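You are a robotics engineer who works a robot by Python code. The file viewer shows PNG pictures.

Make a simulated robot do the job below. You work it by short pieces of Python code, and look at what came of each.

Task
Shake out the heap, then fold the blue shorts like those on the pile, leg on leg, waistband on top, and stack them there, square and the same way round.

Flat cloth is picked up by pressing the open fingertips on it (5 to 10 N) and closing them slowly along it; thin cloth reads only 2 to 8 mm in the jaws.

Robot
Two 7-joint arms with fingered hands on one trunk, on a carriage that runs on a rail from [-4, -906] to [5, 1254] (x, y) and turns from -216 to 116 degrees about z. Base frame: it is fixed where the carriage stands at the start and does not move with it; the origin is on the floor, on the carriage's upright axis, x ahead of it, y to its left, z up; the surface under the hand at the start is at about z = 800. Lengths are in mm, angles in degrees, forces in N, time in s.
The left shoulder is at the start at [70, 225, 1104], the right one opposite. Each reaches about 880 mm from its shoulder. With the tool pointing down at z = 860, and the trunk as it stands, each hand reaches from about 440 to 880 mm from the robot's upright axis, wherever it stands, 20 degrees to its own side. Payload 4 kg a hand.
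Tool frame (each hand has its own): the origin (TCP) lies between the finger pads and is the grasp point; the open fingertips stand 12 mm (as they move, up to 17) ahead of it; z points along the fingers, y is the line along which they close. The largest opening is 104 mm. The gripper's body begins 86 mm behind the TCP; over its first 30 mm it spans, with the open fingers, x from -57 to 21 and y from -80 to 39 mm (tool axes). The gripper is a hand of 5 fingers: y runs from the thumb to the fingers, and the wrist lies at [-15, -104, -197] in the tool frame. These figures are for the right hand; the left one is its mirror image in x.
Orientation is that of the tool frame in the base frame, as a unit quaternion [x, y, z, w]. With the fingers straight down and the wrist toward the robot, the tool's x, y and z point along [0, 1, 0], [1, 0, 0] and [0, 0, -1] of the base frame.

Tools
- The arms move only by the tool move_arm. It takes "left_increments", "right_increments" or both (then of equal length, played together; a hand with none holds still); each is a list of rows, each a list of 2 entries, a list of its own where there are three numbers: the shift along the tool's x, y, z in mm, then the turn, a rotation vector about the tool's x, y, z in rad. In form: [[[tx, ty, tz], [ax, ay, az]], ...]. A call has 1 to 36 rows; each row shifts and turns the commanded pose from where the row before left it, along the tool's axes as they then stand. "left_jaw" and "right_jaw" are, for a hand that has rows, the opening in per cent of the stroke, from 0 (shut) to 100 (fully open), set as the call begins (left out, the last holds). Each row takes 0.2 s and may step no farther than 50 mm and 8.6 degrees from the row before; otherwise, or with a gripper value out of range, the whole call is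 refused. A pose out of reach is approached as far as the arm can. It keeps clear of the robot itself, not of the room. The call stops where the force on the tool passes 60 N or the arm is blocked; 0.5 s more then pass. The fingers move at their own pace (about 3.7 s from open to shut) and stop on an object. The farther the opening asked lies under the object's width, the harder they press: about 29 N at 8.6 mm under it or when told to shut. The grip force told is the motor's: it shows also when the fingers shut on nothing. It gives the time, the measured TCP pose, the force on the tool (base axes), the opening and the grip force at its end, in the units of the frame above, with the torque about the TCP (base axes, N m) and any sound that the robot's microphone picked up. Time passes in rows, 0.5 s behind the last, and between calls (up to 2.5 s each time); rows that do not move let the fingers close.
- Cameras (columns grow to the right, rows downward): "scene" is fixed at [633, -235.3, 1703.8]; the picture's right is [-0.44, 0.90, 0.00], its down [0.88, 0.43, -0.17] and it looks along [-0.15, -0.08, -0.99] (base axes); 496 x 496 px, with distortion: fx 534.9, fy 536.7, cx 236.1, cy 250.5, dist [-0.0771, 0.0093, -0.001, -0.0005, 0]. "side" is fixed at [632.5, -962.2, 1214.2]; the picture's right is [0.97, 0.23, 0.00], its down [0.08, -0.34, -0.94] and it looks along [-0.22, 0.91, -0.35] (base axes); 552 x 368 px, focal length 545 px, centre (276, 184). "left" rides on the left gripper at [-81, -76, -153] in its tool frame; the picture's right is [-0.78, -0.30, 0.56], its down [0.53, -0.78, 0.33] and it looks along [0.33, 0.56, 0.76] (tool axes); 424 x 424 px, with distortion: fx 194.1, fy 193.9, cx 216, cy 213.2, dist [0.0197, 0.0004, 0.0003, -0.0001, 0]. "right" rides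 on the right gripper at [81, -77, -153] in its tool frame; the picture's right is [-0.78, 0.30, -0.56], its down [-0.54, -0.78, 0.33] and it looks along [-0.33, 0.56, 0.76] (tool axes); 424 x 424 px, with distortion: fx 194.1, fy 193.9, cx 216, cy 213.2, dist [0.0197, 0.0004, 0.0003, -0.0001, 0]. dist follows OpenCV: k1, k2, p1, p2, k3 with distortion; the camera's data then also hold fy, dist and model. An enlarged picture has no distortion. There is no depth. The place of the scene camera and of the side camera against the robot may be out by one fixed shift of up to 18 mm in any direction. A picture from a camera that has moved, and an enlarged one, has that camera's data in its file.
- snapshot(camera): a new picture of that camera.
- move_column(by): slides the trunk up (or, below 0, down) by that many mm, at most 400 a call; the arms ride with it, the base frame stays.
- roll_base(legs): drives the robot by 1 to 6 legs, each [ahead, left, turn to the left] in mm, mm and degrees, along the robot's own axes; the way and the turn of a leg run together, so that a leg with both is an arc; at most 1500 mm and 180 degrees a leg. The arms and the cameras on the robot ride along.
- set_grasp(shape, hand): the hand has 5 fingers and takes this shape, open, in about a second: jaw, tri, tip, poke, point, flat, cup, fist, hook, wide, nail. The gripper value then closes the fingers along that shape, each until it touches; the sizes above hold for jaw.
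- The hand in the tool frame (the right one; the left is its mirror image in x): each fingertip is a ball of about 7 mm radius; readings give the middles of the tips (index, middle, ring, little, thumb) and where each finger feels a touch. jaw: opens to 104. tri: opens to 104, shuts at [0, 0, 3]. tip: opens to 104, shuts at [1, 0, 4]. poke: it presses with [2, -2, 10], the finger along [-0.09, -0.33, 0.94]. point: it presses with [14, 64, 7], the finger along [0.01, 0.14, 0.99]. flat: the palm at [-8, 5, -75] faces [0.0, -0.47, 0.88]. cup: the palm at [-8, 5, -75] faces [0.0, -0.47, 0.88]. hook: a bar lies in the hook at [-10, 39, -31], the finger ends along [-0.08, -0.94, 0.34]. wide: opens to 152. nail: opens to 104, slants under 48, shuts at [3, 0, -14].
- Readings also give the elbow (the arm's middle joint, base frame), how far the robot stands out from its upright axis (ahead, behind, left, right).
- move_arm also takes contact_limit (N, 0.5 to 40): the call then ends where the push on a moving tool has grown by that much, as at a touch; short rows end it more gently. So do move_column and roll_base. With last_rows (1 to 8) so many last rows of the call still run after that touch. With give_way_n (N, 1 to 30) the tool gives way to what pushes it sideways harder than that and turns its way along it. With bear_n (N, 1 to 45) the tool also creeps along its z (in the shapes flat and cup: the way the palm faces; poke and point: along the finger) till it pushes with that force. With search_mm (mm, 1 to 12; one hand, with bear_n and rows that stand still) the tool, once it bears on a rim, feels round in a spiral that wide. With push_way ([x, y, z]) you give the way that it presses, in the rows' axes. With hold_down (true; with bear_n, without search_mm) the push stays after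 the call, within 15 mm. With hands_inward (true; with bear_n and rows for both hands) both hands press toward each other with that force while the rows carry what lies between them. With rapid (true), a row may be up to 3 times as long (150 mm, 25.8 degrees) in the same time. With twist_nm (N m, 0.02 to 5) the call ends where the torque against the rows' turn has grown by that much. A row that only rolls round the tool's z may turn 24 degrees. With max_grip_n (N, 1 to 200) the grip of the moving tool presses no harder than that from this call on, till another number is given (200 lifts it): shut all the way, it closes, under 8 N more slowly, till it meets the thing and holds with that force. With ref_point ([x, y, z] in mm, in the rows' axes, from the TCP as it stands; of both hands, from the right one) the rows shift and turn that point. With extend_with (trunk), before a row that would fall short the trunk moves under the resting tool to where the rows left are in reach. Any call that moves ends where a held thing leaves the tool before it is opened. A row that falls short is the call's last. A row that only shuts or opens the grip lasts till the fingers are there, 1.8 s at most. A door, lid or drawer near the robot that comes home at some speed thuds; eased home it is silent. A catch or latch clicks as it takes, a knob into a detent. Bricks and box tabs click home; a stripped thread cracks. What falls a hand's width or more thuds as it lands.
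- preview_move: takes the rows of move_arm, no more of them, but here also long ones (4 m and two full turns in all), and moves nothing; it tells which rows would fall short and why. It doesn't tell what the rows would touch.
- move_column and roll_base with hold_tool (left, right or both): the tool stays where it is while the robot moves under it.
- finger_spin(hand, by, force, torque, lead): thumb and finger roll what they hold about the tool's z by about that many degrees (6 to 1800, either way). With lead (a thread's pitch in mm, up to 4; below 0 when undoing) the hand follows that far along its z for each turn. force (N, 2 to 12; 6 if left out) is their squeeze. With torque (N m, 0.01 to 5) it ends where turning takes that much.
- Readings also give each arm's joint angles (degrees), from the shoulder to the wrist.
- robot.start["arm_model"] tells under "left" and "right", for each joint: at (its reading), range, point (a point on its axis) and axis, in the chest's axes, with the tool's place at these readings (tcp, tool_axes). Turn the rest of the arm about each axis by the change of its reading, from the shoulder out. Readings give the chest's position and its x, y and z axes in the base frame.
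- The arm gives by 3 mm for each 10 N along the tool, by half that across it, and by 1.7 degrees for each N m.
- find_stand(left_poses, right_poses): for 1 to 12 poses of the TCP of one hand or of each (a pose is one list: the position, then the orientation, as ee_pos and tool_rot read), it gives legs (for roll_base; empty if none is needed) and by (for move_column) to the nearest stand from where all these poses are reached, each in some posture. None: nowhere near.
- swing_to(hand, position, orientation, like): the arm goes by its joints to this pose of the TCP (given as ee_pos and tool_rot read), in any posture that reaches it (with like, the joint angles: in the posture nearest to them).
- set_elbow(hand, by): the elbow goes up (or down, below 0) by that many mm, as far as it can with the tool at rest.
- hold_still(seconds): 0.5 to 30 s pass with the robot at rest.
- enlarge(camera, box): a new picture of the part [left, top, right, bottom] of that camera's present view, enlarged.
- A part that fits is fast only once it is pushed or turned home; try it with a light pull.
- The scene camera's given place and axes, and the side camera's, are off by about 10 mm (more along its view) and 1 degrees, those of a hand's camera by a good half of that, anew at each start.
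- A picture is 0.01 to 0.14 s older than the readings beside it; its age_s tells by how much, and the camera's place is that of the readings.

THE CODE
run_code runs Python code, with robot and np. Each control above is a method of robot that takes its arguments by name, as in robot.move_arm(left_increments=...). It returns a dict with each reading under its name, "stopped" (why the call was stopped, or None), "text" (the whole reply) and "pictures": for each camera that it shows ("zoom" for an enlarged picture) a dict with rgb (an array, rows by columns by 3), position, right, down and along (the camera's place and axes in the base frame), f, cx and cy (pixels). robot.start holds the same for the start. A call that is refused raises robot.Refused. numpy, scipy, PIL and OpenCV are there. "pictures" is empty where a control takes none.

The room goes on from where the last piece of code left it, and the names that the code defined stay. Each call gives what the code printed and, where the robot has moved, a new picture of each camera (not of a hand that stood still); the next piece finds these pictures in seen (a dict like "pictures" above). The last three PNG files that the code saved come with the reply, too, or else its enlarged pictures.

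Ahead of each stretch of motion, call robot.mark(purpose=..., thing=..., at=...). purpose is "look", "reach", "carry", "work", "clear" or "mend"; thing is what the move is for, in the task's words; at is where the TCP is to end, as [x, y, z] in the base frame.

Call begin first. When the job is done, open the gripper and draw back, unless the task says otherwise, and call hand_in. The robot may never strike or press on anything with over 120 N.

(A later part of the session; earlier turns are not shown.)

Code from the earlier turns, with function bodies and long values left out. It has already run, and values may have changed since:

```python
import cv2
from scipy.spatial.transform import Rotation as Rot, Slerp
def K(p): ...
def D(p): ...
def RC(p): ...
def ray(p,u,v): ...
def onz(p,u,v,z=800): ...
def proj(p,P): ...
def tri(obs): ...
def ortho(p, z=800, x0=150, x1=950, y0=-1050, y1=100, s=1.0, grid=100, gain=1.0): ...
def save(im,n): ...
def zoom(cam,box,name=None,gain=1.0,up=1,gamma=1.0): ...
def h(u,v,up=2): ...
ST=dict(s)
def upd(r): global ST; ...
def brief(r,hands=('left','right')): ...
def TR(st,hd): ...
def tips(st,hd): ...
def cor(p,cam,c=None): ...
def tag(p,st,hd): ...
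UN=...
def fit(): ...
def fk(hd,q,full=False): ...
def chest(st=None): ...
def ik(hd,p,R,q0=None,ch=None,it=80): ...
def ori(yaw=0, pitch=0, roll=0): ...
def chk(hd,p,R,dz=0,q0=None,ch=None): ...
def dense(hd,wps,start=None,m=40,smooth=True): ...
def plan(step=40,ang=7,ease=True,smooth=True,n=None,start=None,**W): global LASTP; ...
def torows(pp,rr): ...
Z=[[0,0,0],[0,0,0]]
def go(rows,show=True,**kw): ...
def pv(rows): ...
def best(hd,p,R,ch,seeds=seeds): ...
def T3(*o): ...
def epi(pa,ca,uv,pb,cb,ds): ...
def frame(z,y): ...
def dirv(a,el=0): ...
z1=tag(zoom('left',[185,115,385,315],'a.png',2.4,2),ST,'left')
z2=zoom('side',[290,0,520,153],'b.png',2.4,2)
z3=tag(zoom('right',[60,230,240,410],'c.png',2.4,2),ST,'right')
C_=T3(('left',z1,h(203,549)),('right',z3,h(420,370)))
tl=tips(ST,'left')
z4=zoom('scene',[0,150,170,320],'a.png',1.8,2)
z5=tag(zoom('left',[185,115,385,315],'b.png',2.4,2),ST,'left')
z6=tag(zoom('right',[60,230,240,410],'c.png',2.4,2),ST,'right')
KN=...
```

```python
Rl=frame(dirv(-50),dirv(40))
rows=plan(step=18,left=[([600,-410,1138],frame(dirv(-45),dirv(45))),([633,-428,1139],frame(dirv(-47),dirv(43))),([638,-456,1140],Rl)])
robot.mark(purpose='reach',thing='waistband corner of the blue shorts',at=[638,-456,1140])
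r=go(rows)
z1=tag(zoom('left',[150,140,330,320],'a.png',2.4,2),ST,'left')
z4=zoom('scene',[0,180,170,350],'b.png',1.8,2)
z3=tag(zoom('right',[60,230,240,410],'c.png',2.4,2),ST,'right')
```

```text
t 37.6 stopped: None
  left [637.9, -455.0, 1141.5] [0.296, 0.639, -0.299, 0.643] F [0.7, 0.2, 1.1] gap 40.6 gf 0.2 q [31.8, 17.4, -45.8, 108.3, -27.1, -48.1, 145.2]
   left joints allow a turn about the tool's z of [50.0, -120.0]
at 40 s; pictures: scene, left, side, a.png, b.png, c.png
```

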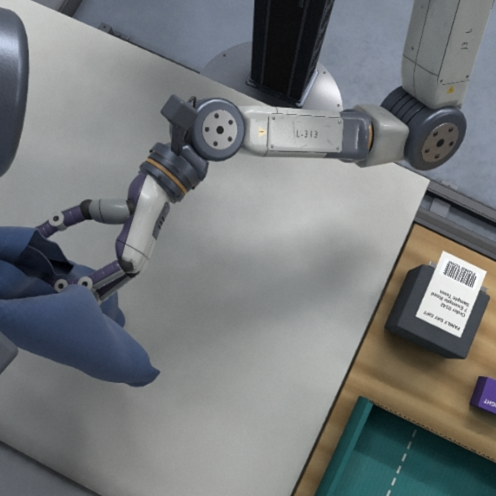

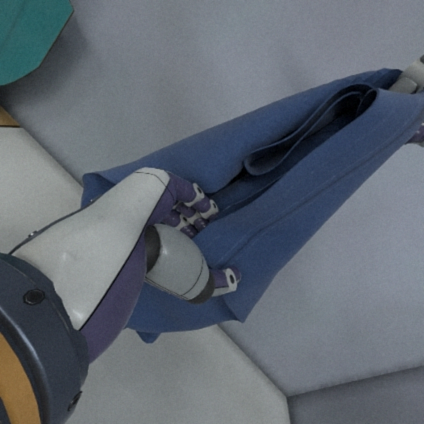

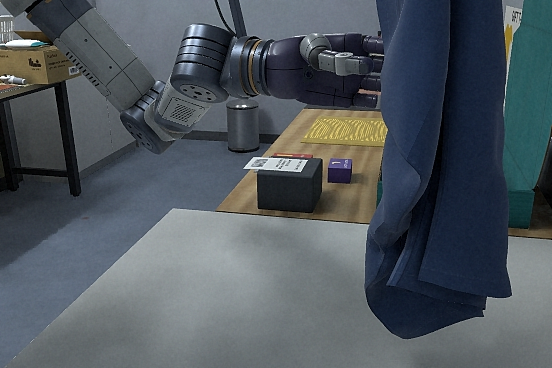

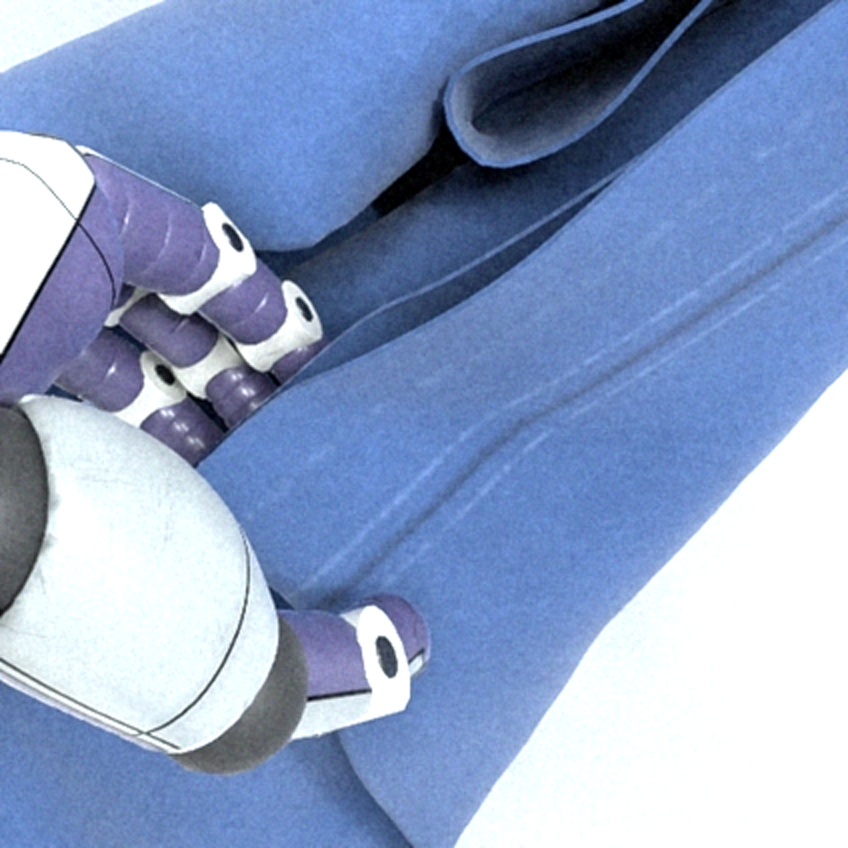

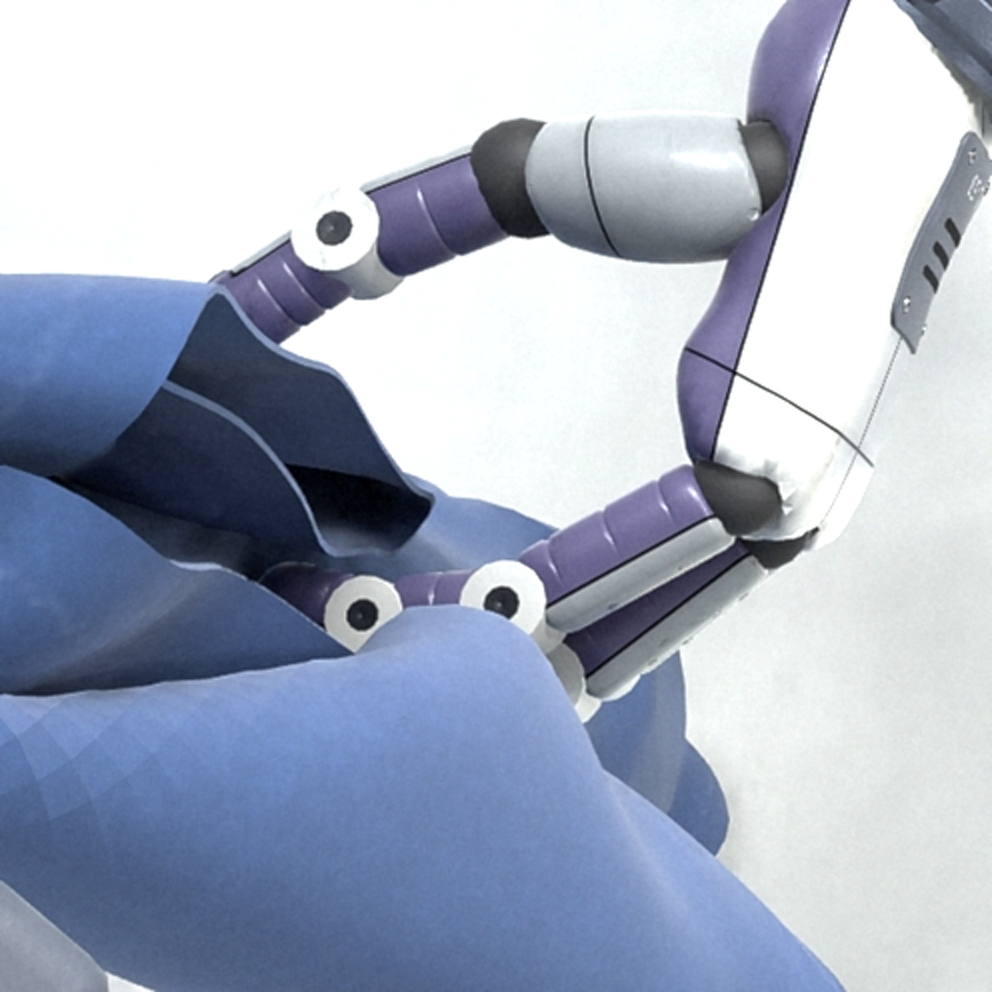

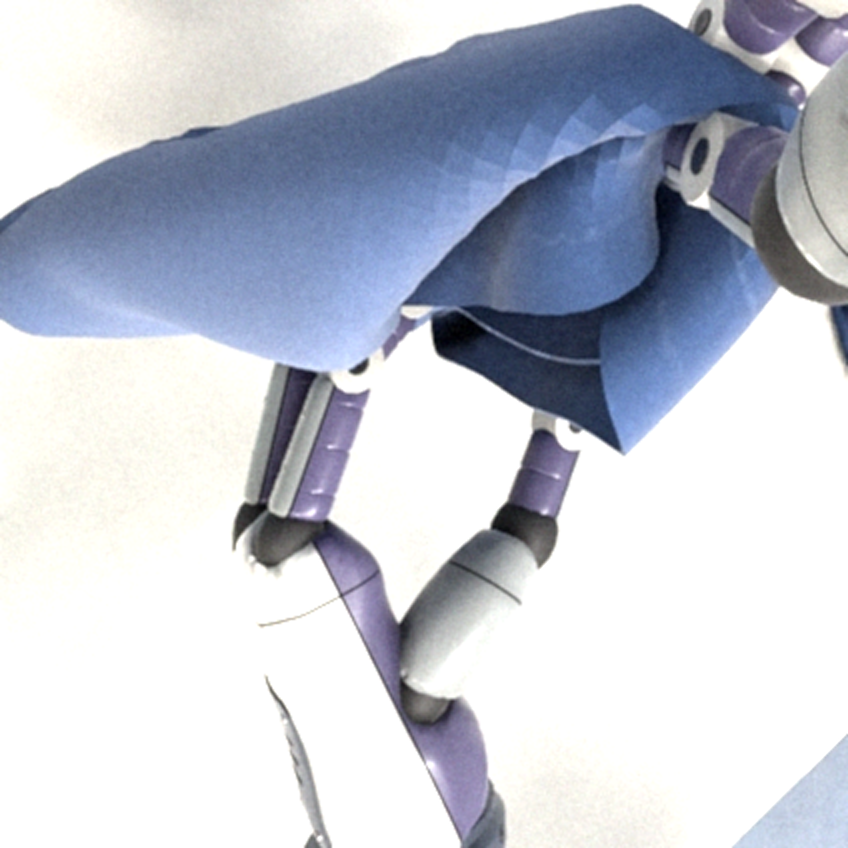

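```python
rows=plan(step=2,ease=False,left=[([642,-459,1141],Rl)]); rows['left_increments']+= [Z]*4
robot.mark(purpose='reach',thing='waistband corner of the blue shorts',at=[642,-459,1141])
r=go(rows,left_jaw=0)
print(r['left_fingertips'],[ (k,v) for k,v in r.items() if 'touch' in k])
z1=tag(zoom('left',[150,140,330,320],'a.png',2.4,2),ST,'left')
z4=zoom('scene',[0,180,170,350],'b.png',1.8,2)
```

```text
t 42.1 stopped: None
  left [641.3, -459.3, 1140.9] [0.301, 0.641, -0.3, 0.64] F [0.8, 0.0, 1.2] gap 0.0 gf 4.3 q [32.5, 17.0, -46.1, 107.4, -26.3, -47.7, 144.6]
   left_mean force [0.72, 0.14, 1.24]
   right_mean force [0.02, 0.0, -2.44]
   left joints allow a turn about the tool's z of [50.0, -120.0]
[[-6.6, 3.6, 3.7], [11.1, 4.7, 4.7], [26.7, 2.1, 0.7], [44.1, 5.4, -11.6], [-0.7, -12.3, 3.7]] []
at 44 s; pictures: scene, left, side, a.png, b.png
```

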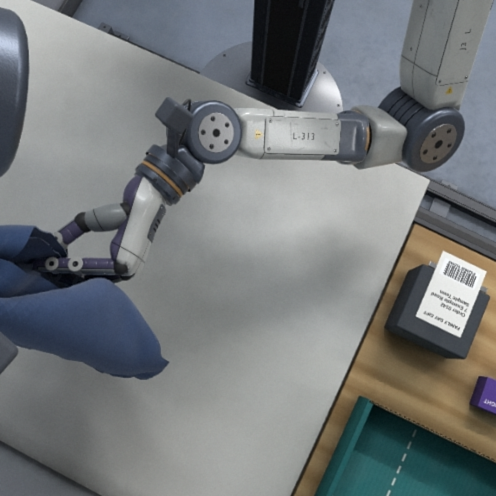

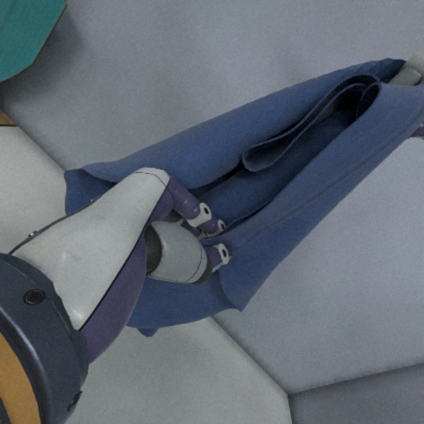

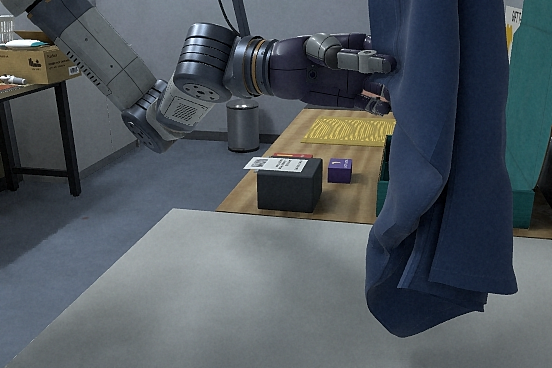

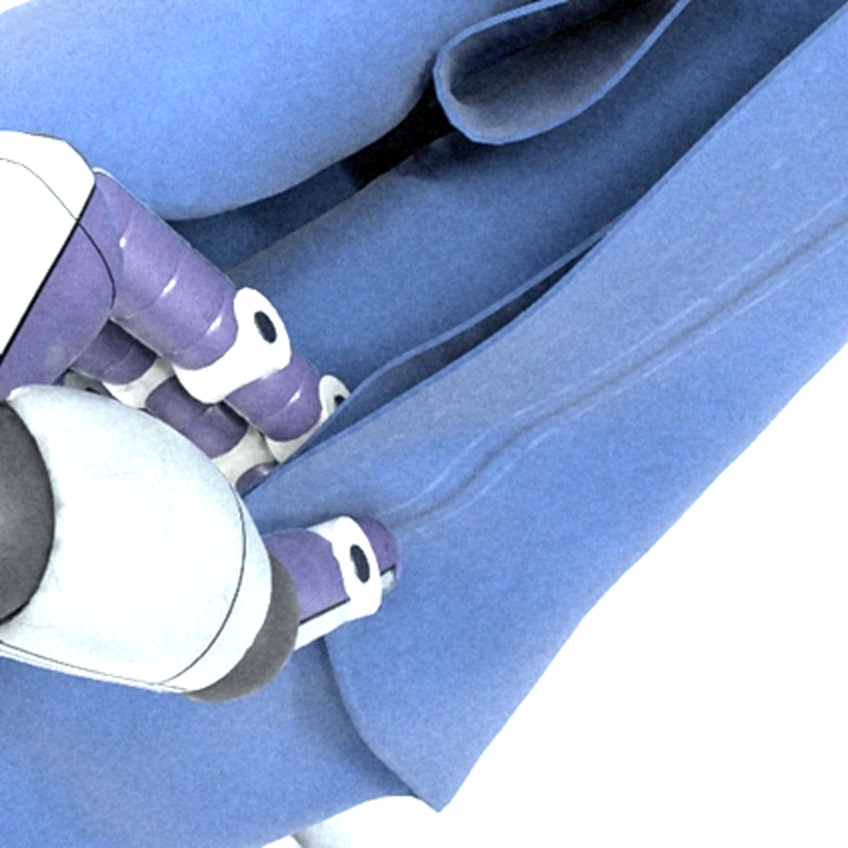

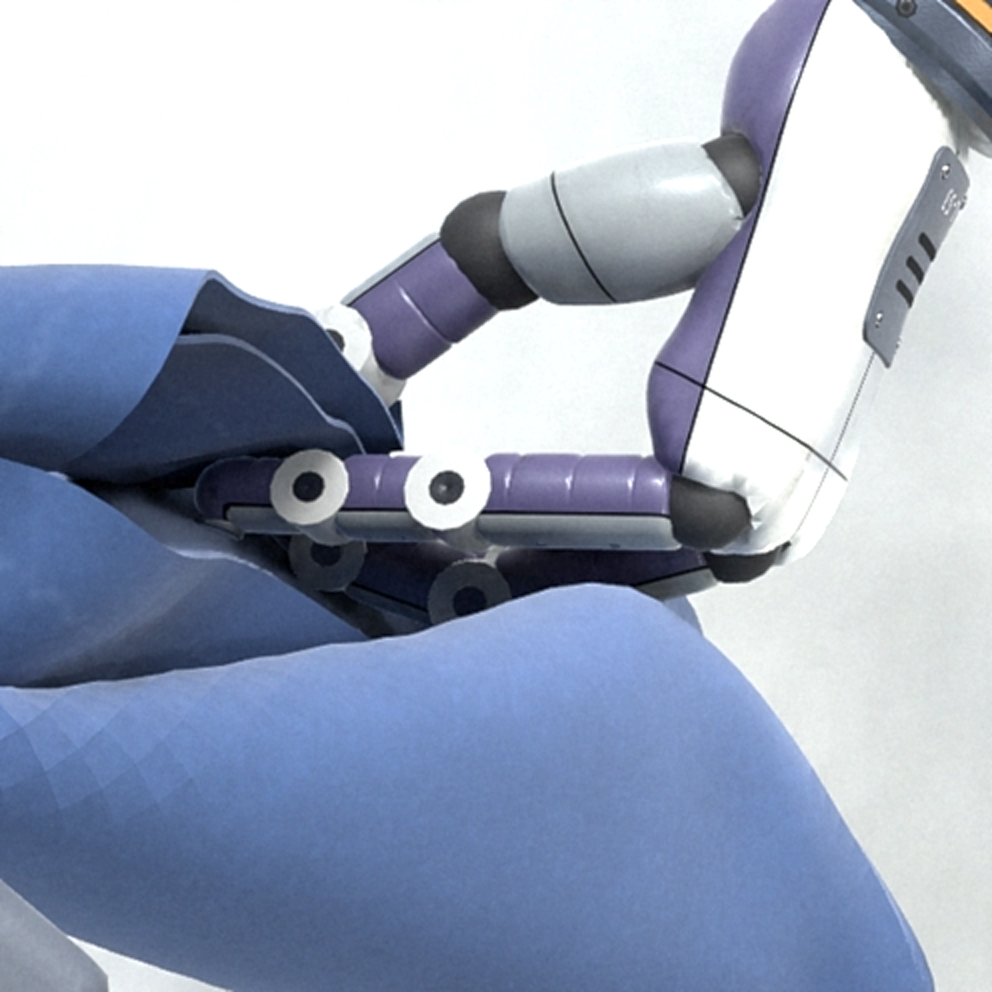

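```python
def sl(a,b,t): return Slerp([0,1],Rot.concatenate([a,b]))(t)
pL,RL=TR(ST,'left'); pR,RR=TR(ST,'right')
RLe=ori(-35); RRe=frame(dirv(55),dirv(-35))
rows=plan(step=35,ang=7,
 right=[([680,-490,1350],ori(-30)),([640,-620,1290],sl(ori(-30),RRe,0.35)),([560,-660,1100],RRe)],
 left=[([635,-440,1150],sl(RL,RLe,0.08)),([645,-390,1230],sl(RL,RLe,0.45)),([670,-370,1350],RLe)])
pv(rows)
for hd in('left','right'):
    q=None
    for p_,r_ in list(zip(*LASTP[hd]))[::3]+[(LASTP[hd][0][-1],LASTP[hd][1][-1])]: q=chk(hd,p_,r_,q0=q)
```

```text
18 rows: every row is in reach
left fingertips at the last pose, as now bent (base frame): [[671.0, -379.0, 1344.0], [679.0, -361.0, 1346.0], [686.0, -348.0, 1348.0], [695.0, -336.0, 1361.0], [663.0, -366.0, 1346.0]]
right fingertips at the last pose, as now bent (base frame): [[563.0, -658.0, 1107.0], [562.0, -658.0, 1090.0], [560.0, -661.0, 1074.0], [555.0, -672.0, 1059.0], [550.0, -652.0, 1100.0]]
left [ 641. -459. 1141.] dz 0 q [ 20.  -0. -27. 107. -20. -39. 114.] err 0 0 margin 23 elbow [ 200. -233.  960.]
left [ 635. -437. 1152.] dz 0 q [ 25.   9. -27. 112.  -1. -44.  99.] err 0 0 margin 32 elbow [ 223. -178.  975.]
left [ 639. -410. 1188.] dz 0 q [ 40.  24. -31. 112.  26. -53.  83.] err 0 0 margin 32 elbow [ 282.  -93. 1045.]
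left [ 646. -388. 1235.] dz 0 q [ 61.  35. -41. 104.  51. -58.  67.] err 0 0 margin 40 elbow [ 326.  -41. 1150.]
left [ 652. -380. 1271.] dz 0 q [ 82.  36. -54.  92.  70. -64.  47.] err 0 0 margin 51 elbow [ 351.  -39. 1244.]
left [ 661. -373. 1312.] dz 0 q [ 99.  29. -67.  76.  84. -73.  25.] err 0 0 margin 42 elbow [ 367.  -72. 1330.]
left [ 670. -370. 1350.] dz 0 q [110.  20. -75.  58.  92. -82.   6.] err 0 0 margin 33 elbow [ 371. -126. 1393.]
left [ 670. -370. 1350.] dz 0 q [111.  20. -76.  58.  92. -81.   6.] err 0 0 margin 34 elbow [ 370. -125. 1394.]
right [ 685. -450. 1318.] dz 0 q [ 117.  -11. -100.   31.   80. -100.   78.] err 0 0 margin 12 elbow [ 364. -588. 1423.]
right [ 679. -497. 1349.] dz 0 q [122.   5. -99.  52.  83. -93.  74.] err 0 0 margin 22 elbow [ 360. -684. 1452.]
right [ 662. -569. 1325.] dz 0 q [118.  29. -92.  82.  76. -85.  89.] err 0 0 margin 30 elbow [ 342. -823. 1416.]
right [ 637. -623. 1285.] dz 0 q [104.  49. -80. 103.  65. -76. 100.] err 0 0 margin 39 elbow [ 301. -918. 1334.]
right [ 615. -642. 1237.] dz 0 q [ 76.  62. -61. 118.  49. -60. 112.] err 0 0 margin 26 elbow [ 244. -965. 1240.]
right [ 587. -656. 1168.] dz 0 q [ 18.  49. -14. 125.  30. -46. 108.] err 0 0 margin 19 elbow [ 160. -929. 1066.]
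right [ 560. -660. 1100.] dz 0 q [ -4.  31.  -2. 121.  32. -22.  91.] err 0 0 margin 23 elbow [  70. -847.  980.]
right [ 560. -660. 1100.] dz 0 q [ -4.  27.   1. 121.  38. -24.  83.] err 0 0 margin 23 elbow [  69. -828.  970.]
at 46 s; pictures: scene, side
```

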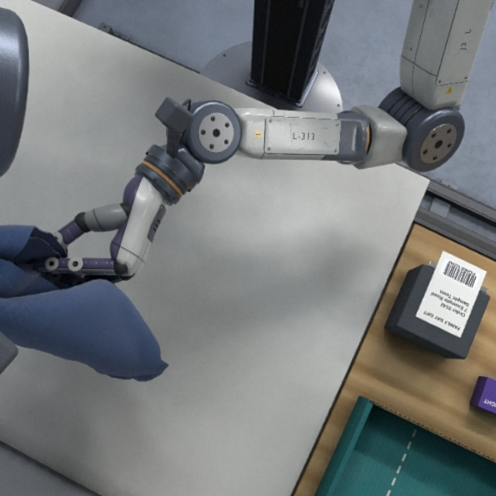

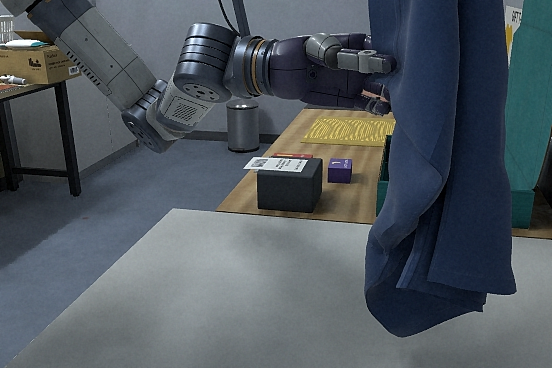

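```python
rows=plan(step=30,ang=7,
 right=[([688,-475,1305],ori(-38)),([685,-520,1270],ori(-28))],
 left=[([608,-410,1165],sl(RL,RLe,0.12)),([600,-370,1235],sl(RL,RLe,0.5))])
print(np.linalg.norm(LASTP['left'][0]-LASTP['right'][0],axis=1).round())
robot.mark(purpose='work',thing='heap (take the shorts over by the waistband corner)',at=[600,-370,1235])
r=go(rows)
```

```text
[183. 183. 179. 174. 172. 169. 168. 167. 169. 173. 176.]
t 48.2 stopped: None
  right [685.1, -519.8, 1270.2] [0.856, 0.517, -0.002, 0.0] F [0.0, 0.7, -2.1] gap 0.0 gf 29.2 q [109.7, 11.7, -88.5, 63.0, 68.4, -95.8, 74.9]
  left [600.5, -370.5, 1234.8] [0.671, 0.624, -0.171, 0.361] F [0.9, 0.2, -0.4] gap 0.0 gf 28.8 q [78.4, 51.2, -65.4, 113.5, 56.6, -46.4, 81.4]
   left joints allow a turn about the tool's z of [20.0, -130.0]
   right joints allow a turn about the tool's z of [40.0, -110.0]
at 48 s; pictures: scene, right, left, side
```

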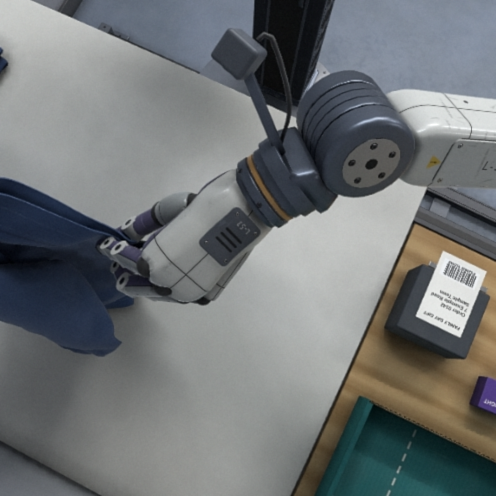

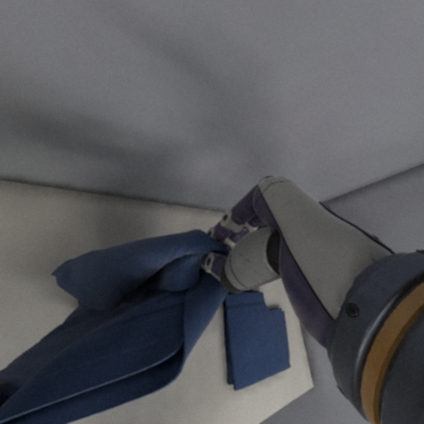

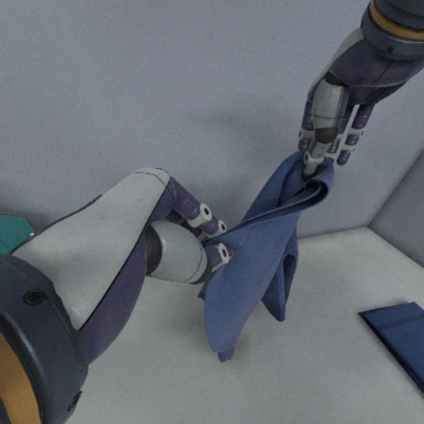

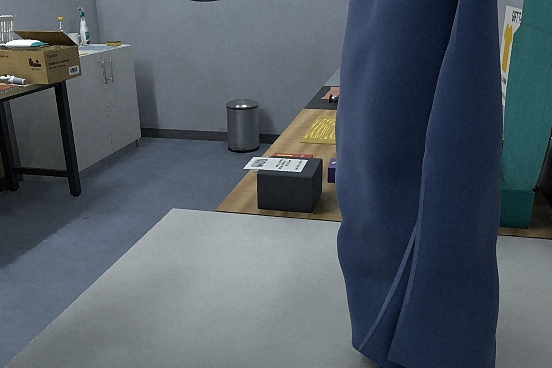

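```python
zp2=tag(zoom('right',[205,280,325,400],'a.png',2.2,2),ST,'right')
zp3=tag(zoom('left',[340,290,424,410],'b.png',2.2,2),ST,'left')
pL,RL=TR(ST,'left'); pR,RR=TR(ST,'right')
rows=plan(step=32,ang=7,
 right=[([675,-570,1300],sl(RR,RRe,0.1)),([630,-660,1240],sl(RR,RRe,0.5)),([560,-670,1090],RRe)],
 left=[([615,-368,1275],sl(RL,RLe,0.35)),([645,-368,1335],sl(RL,RLe,0.8)),([670,-370,1370],RLe)])
for k in rows: rows[k]=[Z]*3+rows[k]
robot.mark(purpose='reach',thing='other waistband corner of the blue shorts',at=[560,-670,1090])
r=go(rows,right_jaw=45)
```

```text
t 57.8 stopped: None
  right [560.0, -670.4, 1089.7] [0.627, 0.327, 0.627, -0.325] F [-0.8, -0.5, 0.3] gap 47.6 gf 0.2 q [1.2, 54.9, -21.1, 119.9, -31.4, -18.6, 171.2]
  left [669.5, -369.8, 1371.0] [0.887, 0.461, 0.004, 0.0] F [-0.1, 0.2, -2.2] gap 0.0 gf 29.3 q [111.6, 17.9, -72.3, 54.3, 90.2, -84.4, 4.4]
   left joints allow a turn about the tool's z of [40.0, -100.0]
   right joints allow a turn about the tool's z of [180.0, -360.0]
at 58 s; pictures: scene, right, left, side, a.png, b.png
```

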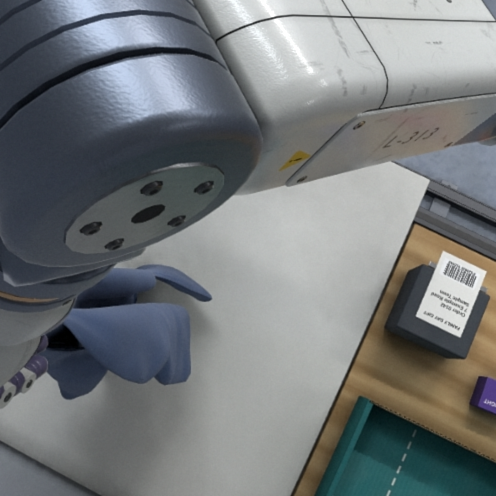

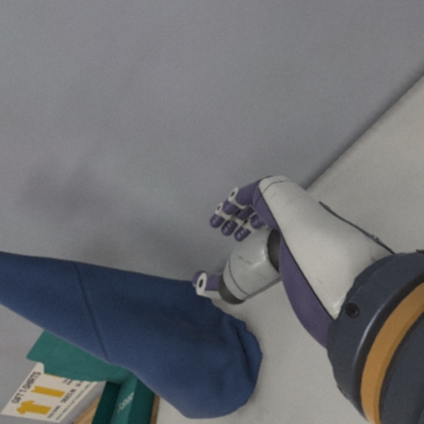

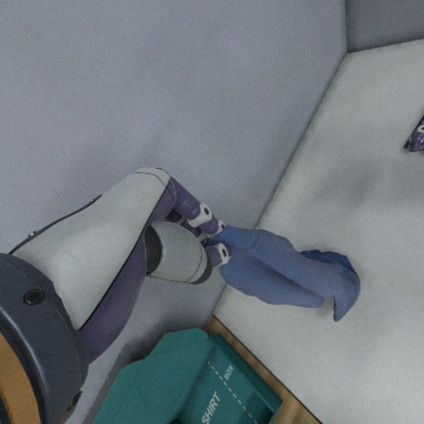

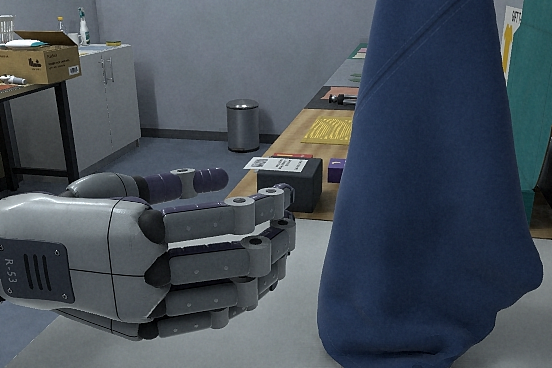

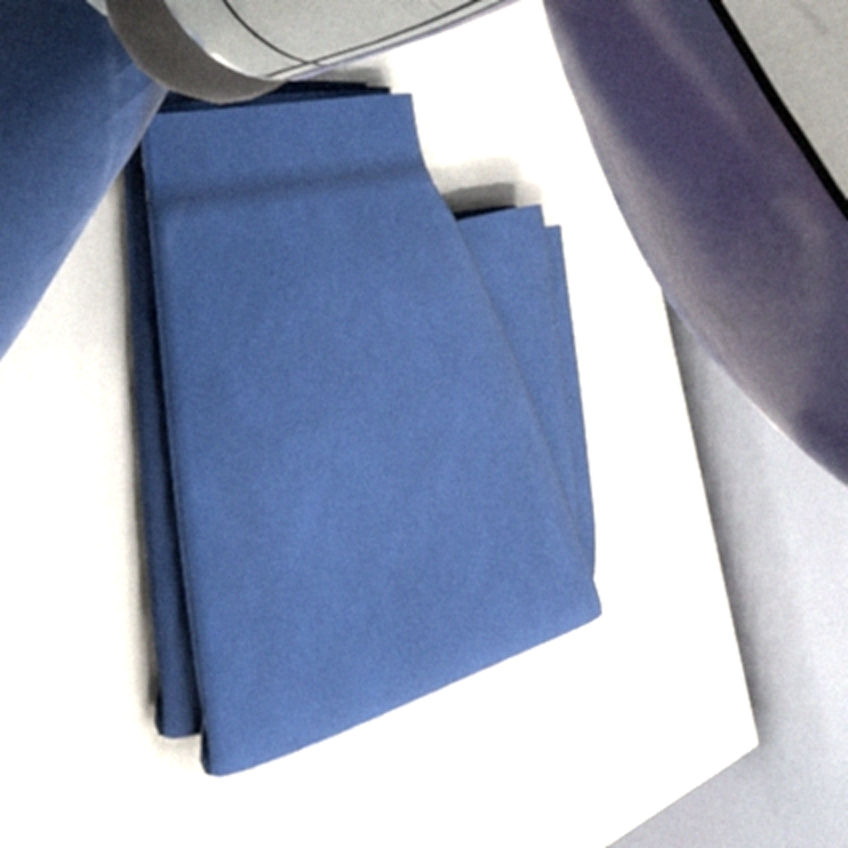

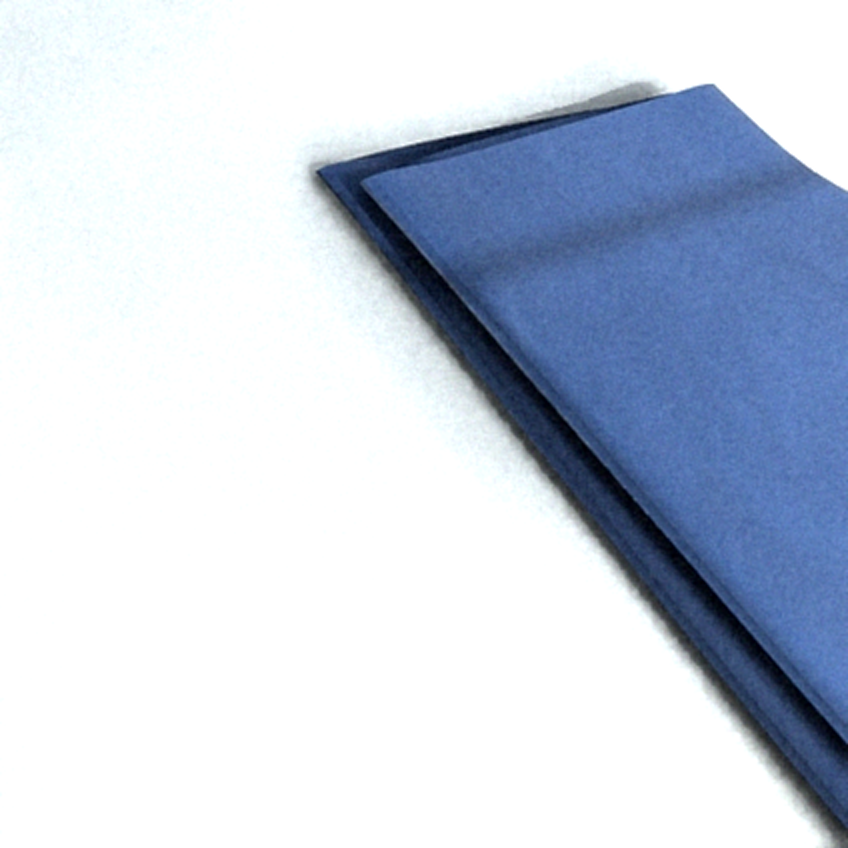

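```python
z1=zoom('scene',[20,230,220,430],'a.png',1.8,2)
z2=tag(zoom('left',[195,170,375,350],'b.png',2.0,2),ST,'left')
z3=zoom('side',[200,0,552,368],'c.png',2.4,2)
print(ST['right_elbow'],ST['left_elbow'])
```

```text
[93.0, -949.1, 1072.0] [371.0, -137.0, 1400.0]
at 59 s; pictures: a.png, b.png, c.png
```

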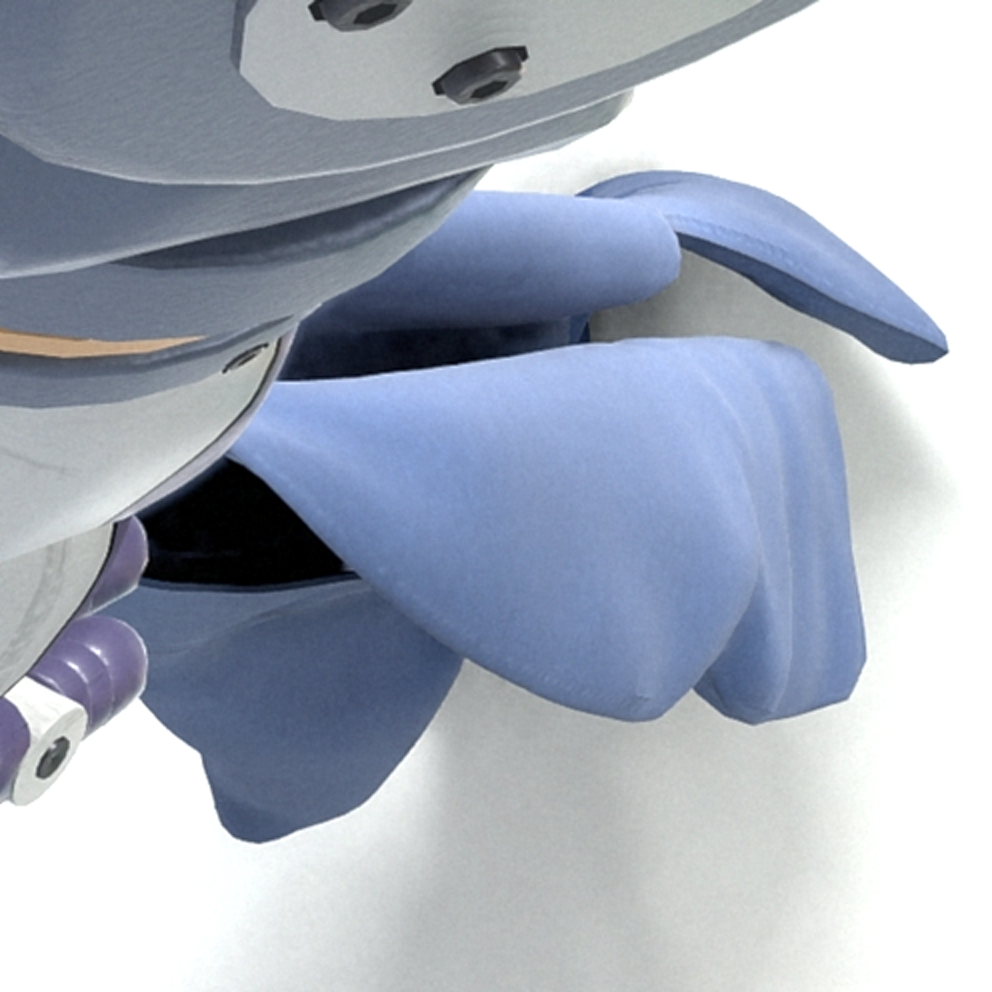

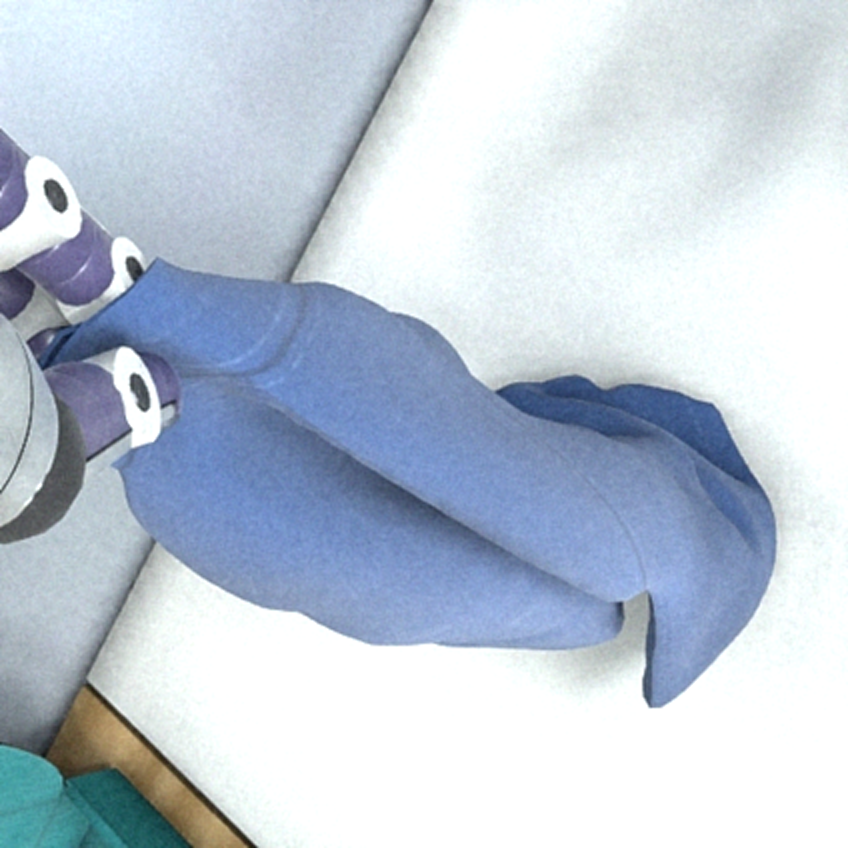

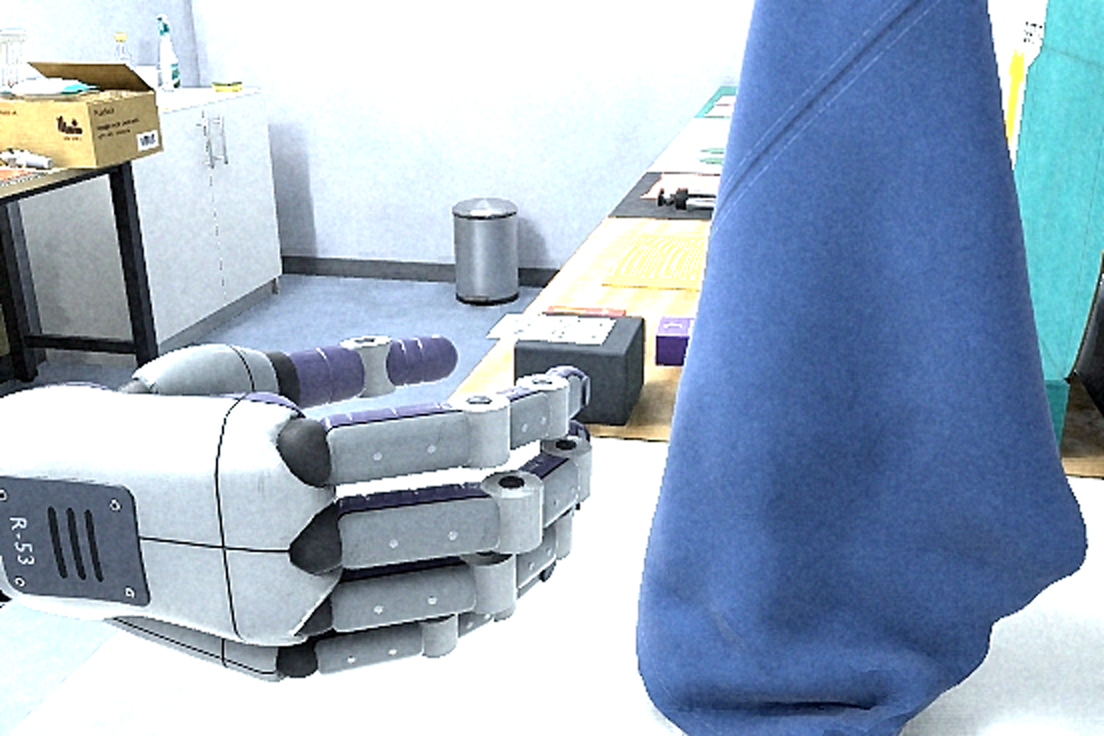

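```python
def tilt(R,az,a): return Rot.from_rotvec(np.radians(a)*dirv(az-90))*R   # swings a downward tool toward azimuth az
print(tilt(ori(),0,20).apply([0,0,1]))
for p_ in ([560,-470,1420],[620,-450,1420]):
  for yaw in(-90,-120,-150):
    for a in (0,25):
        print(yaw,a,end=' '); chk('left',p_,tilt(ori(yaw),-40,a))
for az in (70,100,130):
    chk('right',[600,-520,1090],frame(dirv(az),dirv(az-90)))
```

```text
[ 3.42020143e-01  2.77555756e-17 -9.39692621e-01]
-90 0 left [ 560 -470 1420] dz 0 q [117.   6. -68.  43. 119. -98. -38.] err 0 0 margin 17 elbow [ 369. -205. 1431.]
-90 25 left [ 560 -470 1420] dz 0 q [103.  20. -53.  75. 105. -78. -33.] err 0 0 margin 37 elbow [ 381. -121. 1358.]
-120 0 left [ 560 -470 1420] dz 0 q [ 121.   -4.  -83.   21.  138. -111.  -73.] err 8 4 margin 4 elbow [ 355. -267. 1451.]
-120 25 left [ 560 -470 1420] dz 0 q [109.  13. -58.  56. 118. -93. -68.] err 0 0 margin 22 elbow [ 381. -166. 1392.]
-150 0 left [ 560 -470 1420] dz 0 q [ 123.   -7.  -91.   20.  148. -111.  -98.] err 30 20 margin 4 elbow [ 348. -282. 1457.]
-150 25 left [ 560 -470 1420] dz 0 q [ 121.    2.  -79.   32.  136. -109. -105.] err 0 0 margin 6 elbow [ 359. -232. 1450.]
-90 0 left [ 620 -450 1420] dz 0 q [ 121.   -8.  -70.    5.  115. -106.  -59.] err 12 0 margin 3 elbow [ 352. -289. 1449.]
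-90 25 left [ 620 -450 1420] dz 0 q [104.  16. -53.  59. 105. -81. -46.] err 0 0 margin 34 elbow [ 386. -145. 1364.]
-120 0 left [ 620 -450 1420] dz 0 q [ 119.   -2.  -75.   19.  128. -111.  -76.] err 40 8 margin 4 elbow [ 363. -254. 1440.]
-120 25 left [ 620 -450 1420] dz 0 q [ 113.    4.  -59.   30.  117. -100.  -84.] err 0 0 margin 15 elbow [ 377. -214. 1415.]
-150 0 left [ 620 -450 1420] dz 0 q [ 122.   -4.  -92.   19.  145. -111. -103.] err 44 22 margin 4 elbow [ 355. -267. 1451.]
-150 25 left [ 620 -450 1420] dz 0 q [ 121.   -2.  -85.   19.  137. -111. -116.] err 20 4 margin 4 elbow [ 358. -252. 1449.]
right [ 600 -520 1090] dz 0 q [ 17.  31. -29. 109.  27. -17. 100.] err 0 0 margin 35 elbow [ 176. -843.  997.]
right [ 600 -520 1090] dz 0 q [  75.   48. -102.   87.   37.   31.  129.] err 0 0 margin 43 elbow [ 302. -914. 1207.]
right [ 600 -520 1090] dz 0 q [  81.   29. -114.   51.   21.   74.  152.] err 0 0 margin 20 elbow [ 372. -822. 1217.]
at 59 s; pictures: none, as the robot has not moved
```

```python
q=cor(z1,'scene')
print((proj(q,[[670,-370,z] for z in (1370,1250,1150,1050,950,800)])*2).round())
for n,uv in dict(wb1=(145,585),wb2=(355,572),Alobe=(250,840),Alobe2=(200,755),Alobe3=(460,660),Clobe=(650,718),Cedge=(230,455),Chem=(860,660)).items():
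    print(n,[onz(q,*h(*uv),z)[:2].round().tolist() for z in (1300,1200,1100,1000,900)])
T3(('scene',z1,h(250,840)),('side',z3,h(1085,540)))
T3(('scene',z1,h(945,350)),('left',z2,h(655,706)))
```

```text
[[ -4. 364.]
 [280. 417.]
 [424. 444.]
 [523. 463.]
 [596. 476.]
 [675. 491.]]
wb1 [[697.0, -361.0], [713.0, -393.0], [729.0, -425.0], [745.0, -456.0], [761.0, -488.0]]
wb2 [[682.0, -334.0], [694.0, -358.0], [706.0, -383.0], [718.0, -407.0], [730.0, -432.0]]
Alobe [[723.0, -329.0], [745.0, -352.0], [768.0, -376.0], [790.0, -399.0], [813.0, -423.0]]
Alobe2 [[715.0, -342.0], [736.0, -368.0], [756.0, -395.0], [777.0, -421.0], [798.0, -448.0]]
Alobe3 [[686.0, -313.0], [699.0, -333.0], [713.0, -352.0], [726.0, -371.0], [739.0, -391.0]]
Clobe [[681.0, -283.0], [693.0, -295.0], [705.0, -307.0], [717.0, -319.0], [729.0, -331.0]]
Cedge [[674.0, -359.0], [685.0, -390.0], [695.0, -421.0], [705.0, -452.0], [715.0, -483.0]]
Chem [[660.0, -259.0], [667.0, -264.0], [673.0, -270.0], [680.0, -276.0], [687.0, -282.0]]
[ 806. -416.  925.] [1.0, 1.0]
[ 588. -302.  869.] [1.6, 1.6]
at 59 s; pictures: none, as the robot has not moved
```

```python
pL,RL=TR(ST,'left')
for p_ in ([620,-430,1420],[680,-430,1420]):
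  for yaw in(-150,-175):
    for az,a in ((-30,40),(0,40),(20,30),(0,55)):
        q=None
        for t in (0.33,0.66):
            q=ik('left',pL+(np.array(p_)-pL)*t,tilt(ori(-35+(yaw+35)*t),az,a*t),q)[0]
        print(yaw,az,a,end=' '); chk('left',p_,tilt(ori(yaw),az,a),q0=q)
```

```text
-150 -30 40 left [ 620 -430 1420] dz 0 q [ 117.    9.  -71.   40.  121. -101. -114.] err 0 0 margin 14 elbow [ 367. -187. 1431.]
-150 0 40 left [ 620 -430 1420] dz 0 q [ 125.    2.  -87.   37.  119. -103. -113.] err 0 0 margin 12 elbow [ 346. -228. 1469.]
-150 20 30 left [ 620 -430 1420] dz 0 q [ 128.   -7.  -96.   21.  125. -111. -115.] err 17 8 margin 4 elbow [ 334. -287. 1476.]
-150 0 55 left [ 620 -430 1420] dz 0 q [ 123.   13.  -82.   62.  106.  -91. -103.] err 0 0 margin 24 elbow [ 347. -165. 1458.]
-175 -30 40 left [ 620 -430 1420] dz 0 q [ 125.   -0.  -93.   25.  131. -111. -144.] err 0 0 margin 4 elbow [ 348. -245. 1466.]
-175 0 40 left [ 620 -430 1420] dz 0 q [ 130.  -12. -117.   16.  136. -114. -146.] err 0 0 margin 1 elbow [ 327. -312. 1476.]
-175 20 30 left [ 620 -430 1420] dz 0 q [ 132.  -15. -134.   19.  152. -112. -144.] err 17 12 margin 3 elbow [ 318. -323. 1482.]
-175 0 55 left [ 620 -430 1420] dz 0 q [ 129.    5.  -94.   54.  110.  -99. -126.] err 0 0 margin 16 elbow [ 332. -211. 1488.]
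-150 -30 40 left [ 680 -430 1420] dz 0 q [ 120.   -7.  -65.    2.  108. -108. -135.] err 20 1 margin 0 elbow [ 354. -283. 1448.]
-150 0 40 left [ 680 -430 1420] dz 0 q [ 123.  -13.  -82.    3.  108. -108. -131.] err 23 1 margin 1 elbow [ 341. -317. 1455.]
-150 20 30 left [ 680 -430 1420] dz 0 q [ 126.  -14.  -84.    4.  107. -115. -125.] err 56 10 margin 0 elbow [ 331. -323. 1465.]
-150 0 55 left [ 680 -430 1420] dz 0 q [ 120.    4.  -80.   41.  101.  -93. -116.] err 0 0 margin 22 elbow [ 360. -219. 1448.]
-175 -30 40 left [ 680 -430 1420] dz 0 q [ 122.   -2.  -85.   19.  121. -110. -148.] err 35 3 margin 5 elbow [ 356. -255. 1452.]
-175 0 40 left [ 680 -430 1420] dz 0 q [ 126.   -9.  -99.   19.  117. -110. -145.] err 37 4 margin 5 elbow [ 340. -293. 1465.]
-175 20 30 left [ 680 -430 1420] dz 0 q [ 129.  -10.  -97.   21.  116. -112. -141.] err 61 19 margin 3 elbow [ 328. -303. 1478.]
-175 0 55 left [ 680 -430 1420] dz 0 q [ 125.  -22.  -73.    2.   81. -104. -159.] err 48 9 margin 0 elbow [ 316. -370. 1455.]
at 59 s; pictures: none, as the robot has not moved
```

```python
pe=np.array([630,-430,1430.])
wp=[(pL+(pe-pL)*np.array([t,t,min(1,1.8*t)]),tilt(ori(-35-120*t),-5,55*t)) for t in (0.25,0.5,0.75,1)]
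rows=plan(step=30,ang=7,left=wp); pv(rows)
robot.mark(purpose='work',thing='blue shorts (turn the free waistband corner to the right hand)',at=list(pe))
r=go(rows)
```

```text
20 rows: every row is in reach
left fingertips at the last pose, as now bent (base frame): [[629.0, -427.0, 1419.0], [634.0, -441.0, 1432.0], [636.0, -454.0, 1440.0], [628.0, -467.0, 1453.0], [636.0, -426.0, 1432.0]]
t 63.6 stopped: None
  left [629.3, -430.3, 1430.1] [0.748, -0.478, 0.409, -0.212] F [0.0, -0.2, -1.3] gap 0.0 gf 29.2 q [116.3, 9.9, -66.6, 56.9, 95.0, -99.1, -110.3]
   left joints allow a turn about the tool's z of [70.0, -200.0]
at 64 s; pictures: scene, left, side
```

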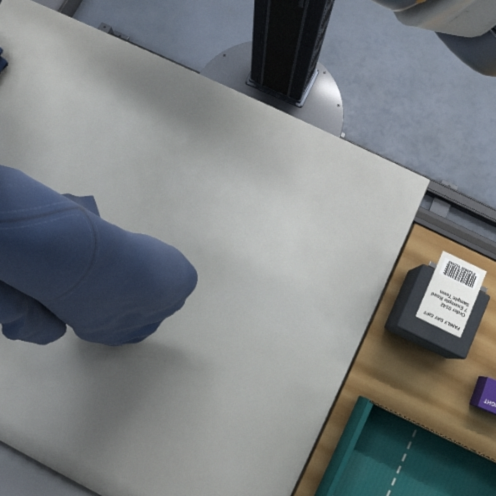

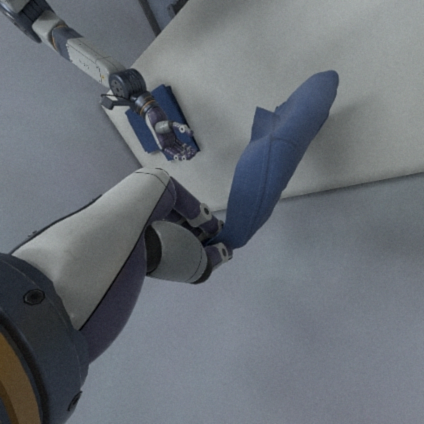

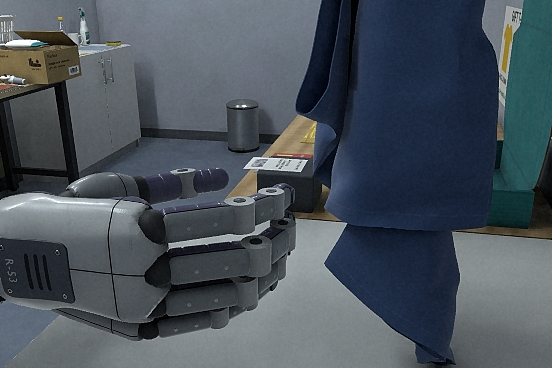

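```python
pr_=tag(robot.snapshot(camera='right')['pictures']['right'],ST,'right'); save(np.clip(cv2.resize(pr_['rgb'],None,fx=2,fy=2)*1.6,0,255).astype(np.uint8),'c.png')
z1=zoom('side',[230,0,470,160],'a.png',2.4,2)
z2=tag(zoom('left',[215,60,355,200],'b.png',2.0,2),ST,'left')
```

```text
at 68 s; pictures: c.png, a.png, b.png
```

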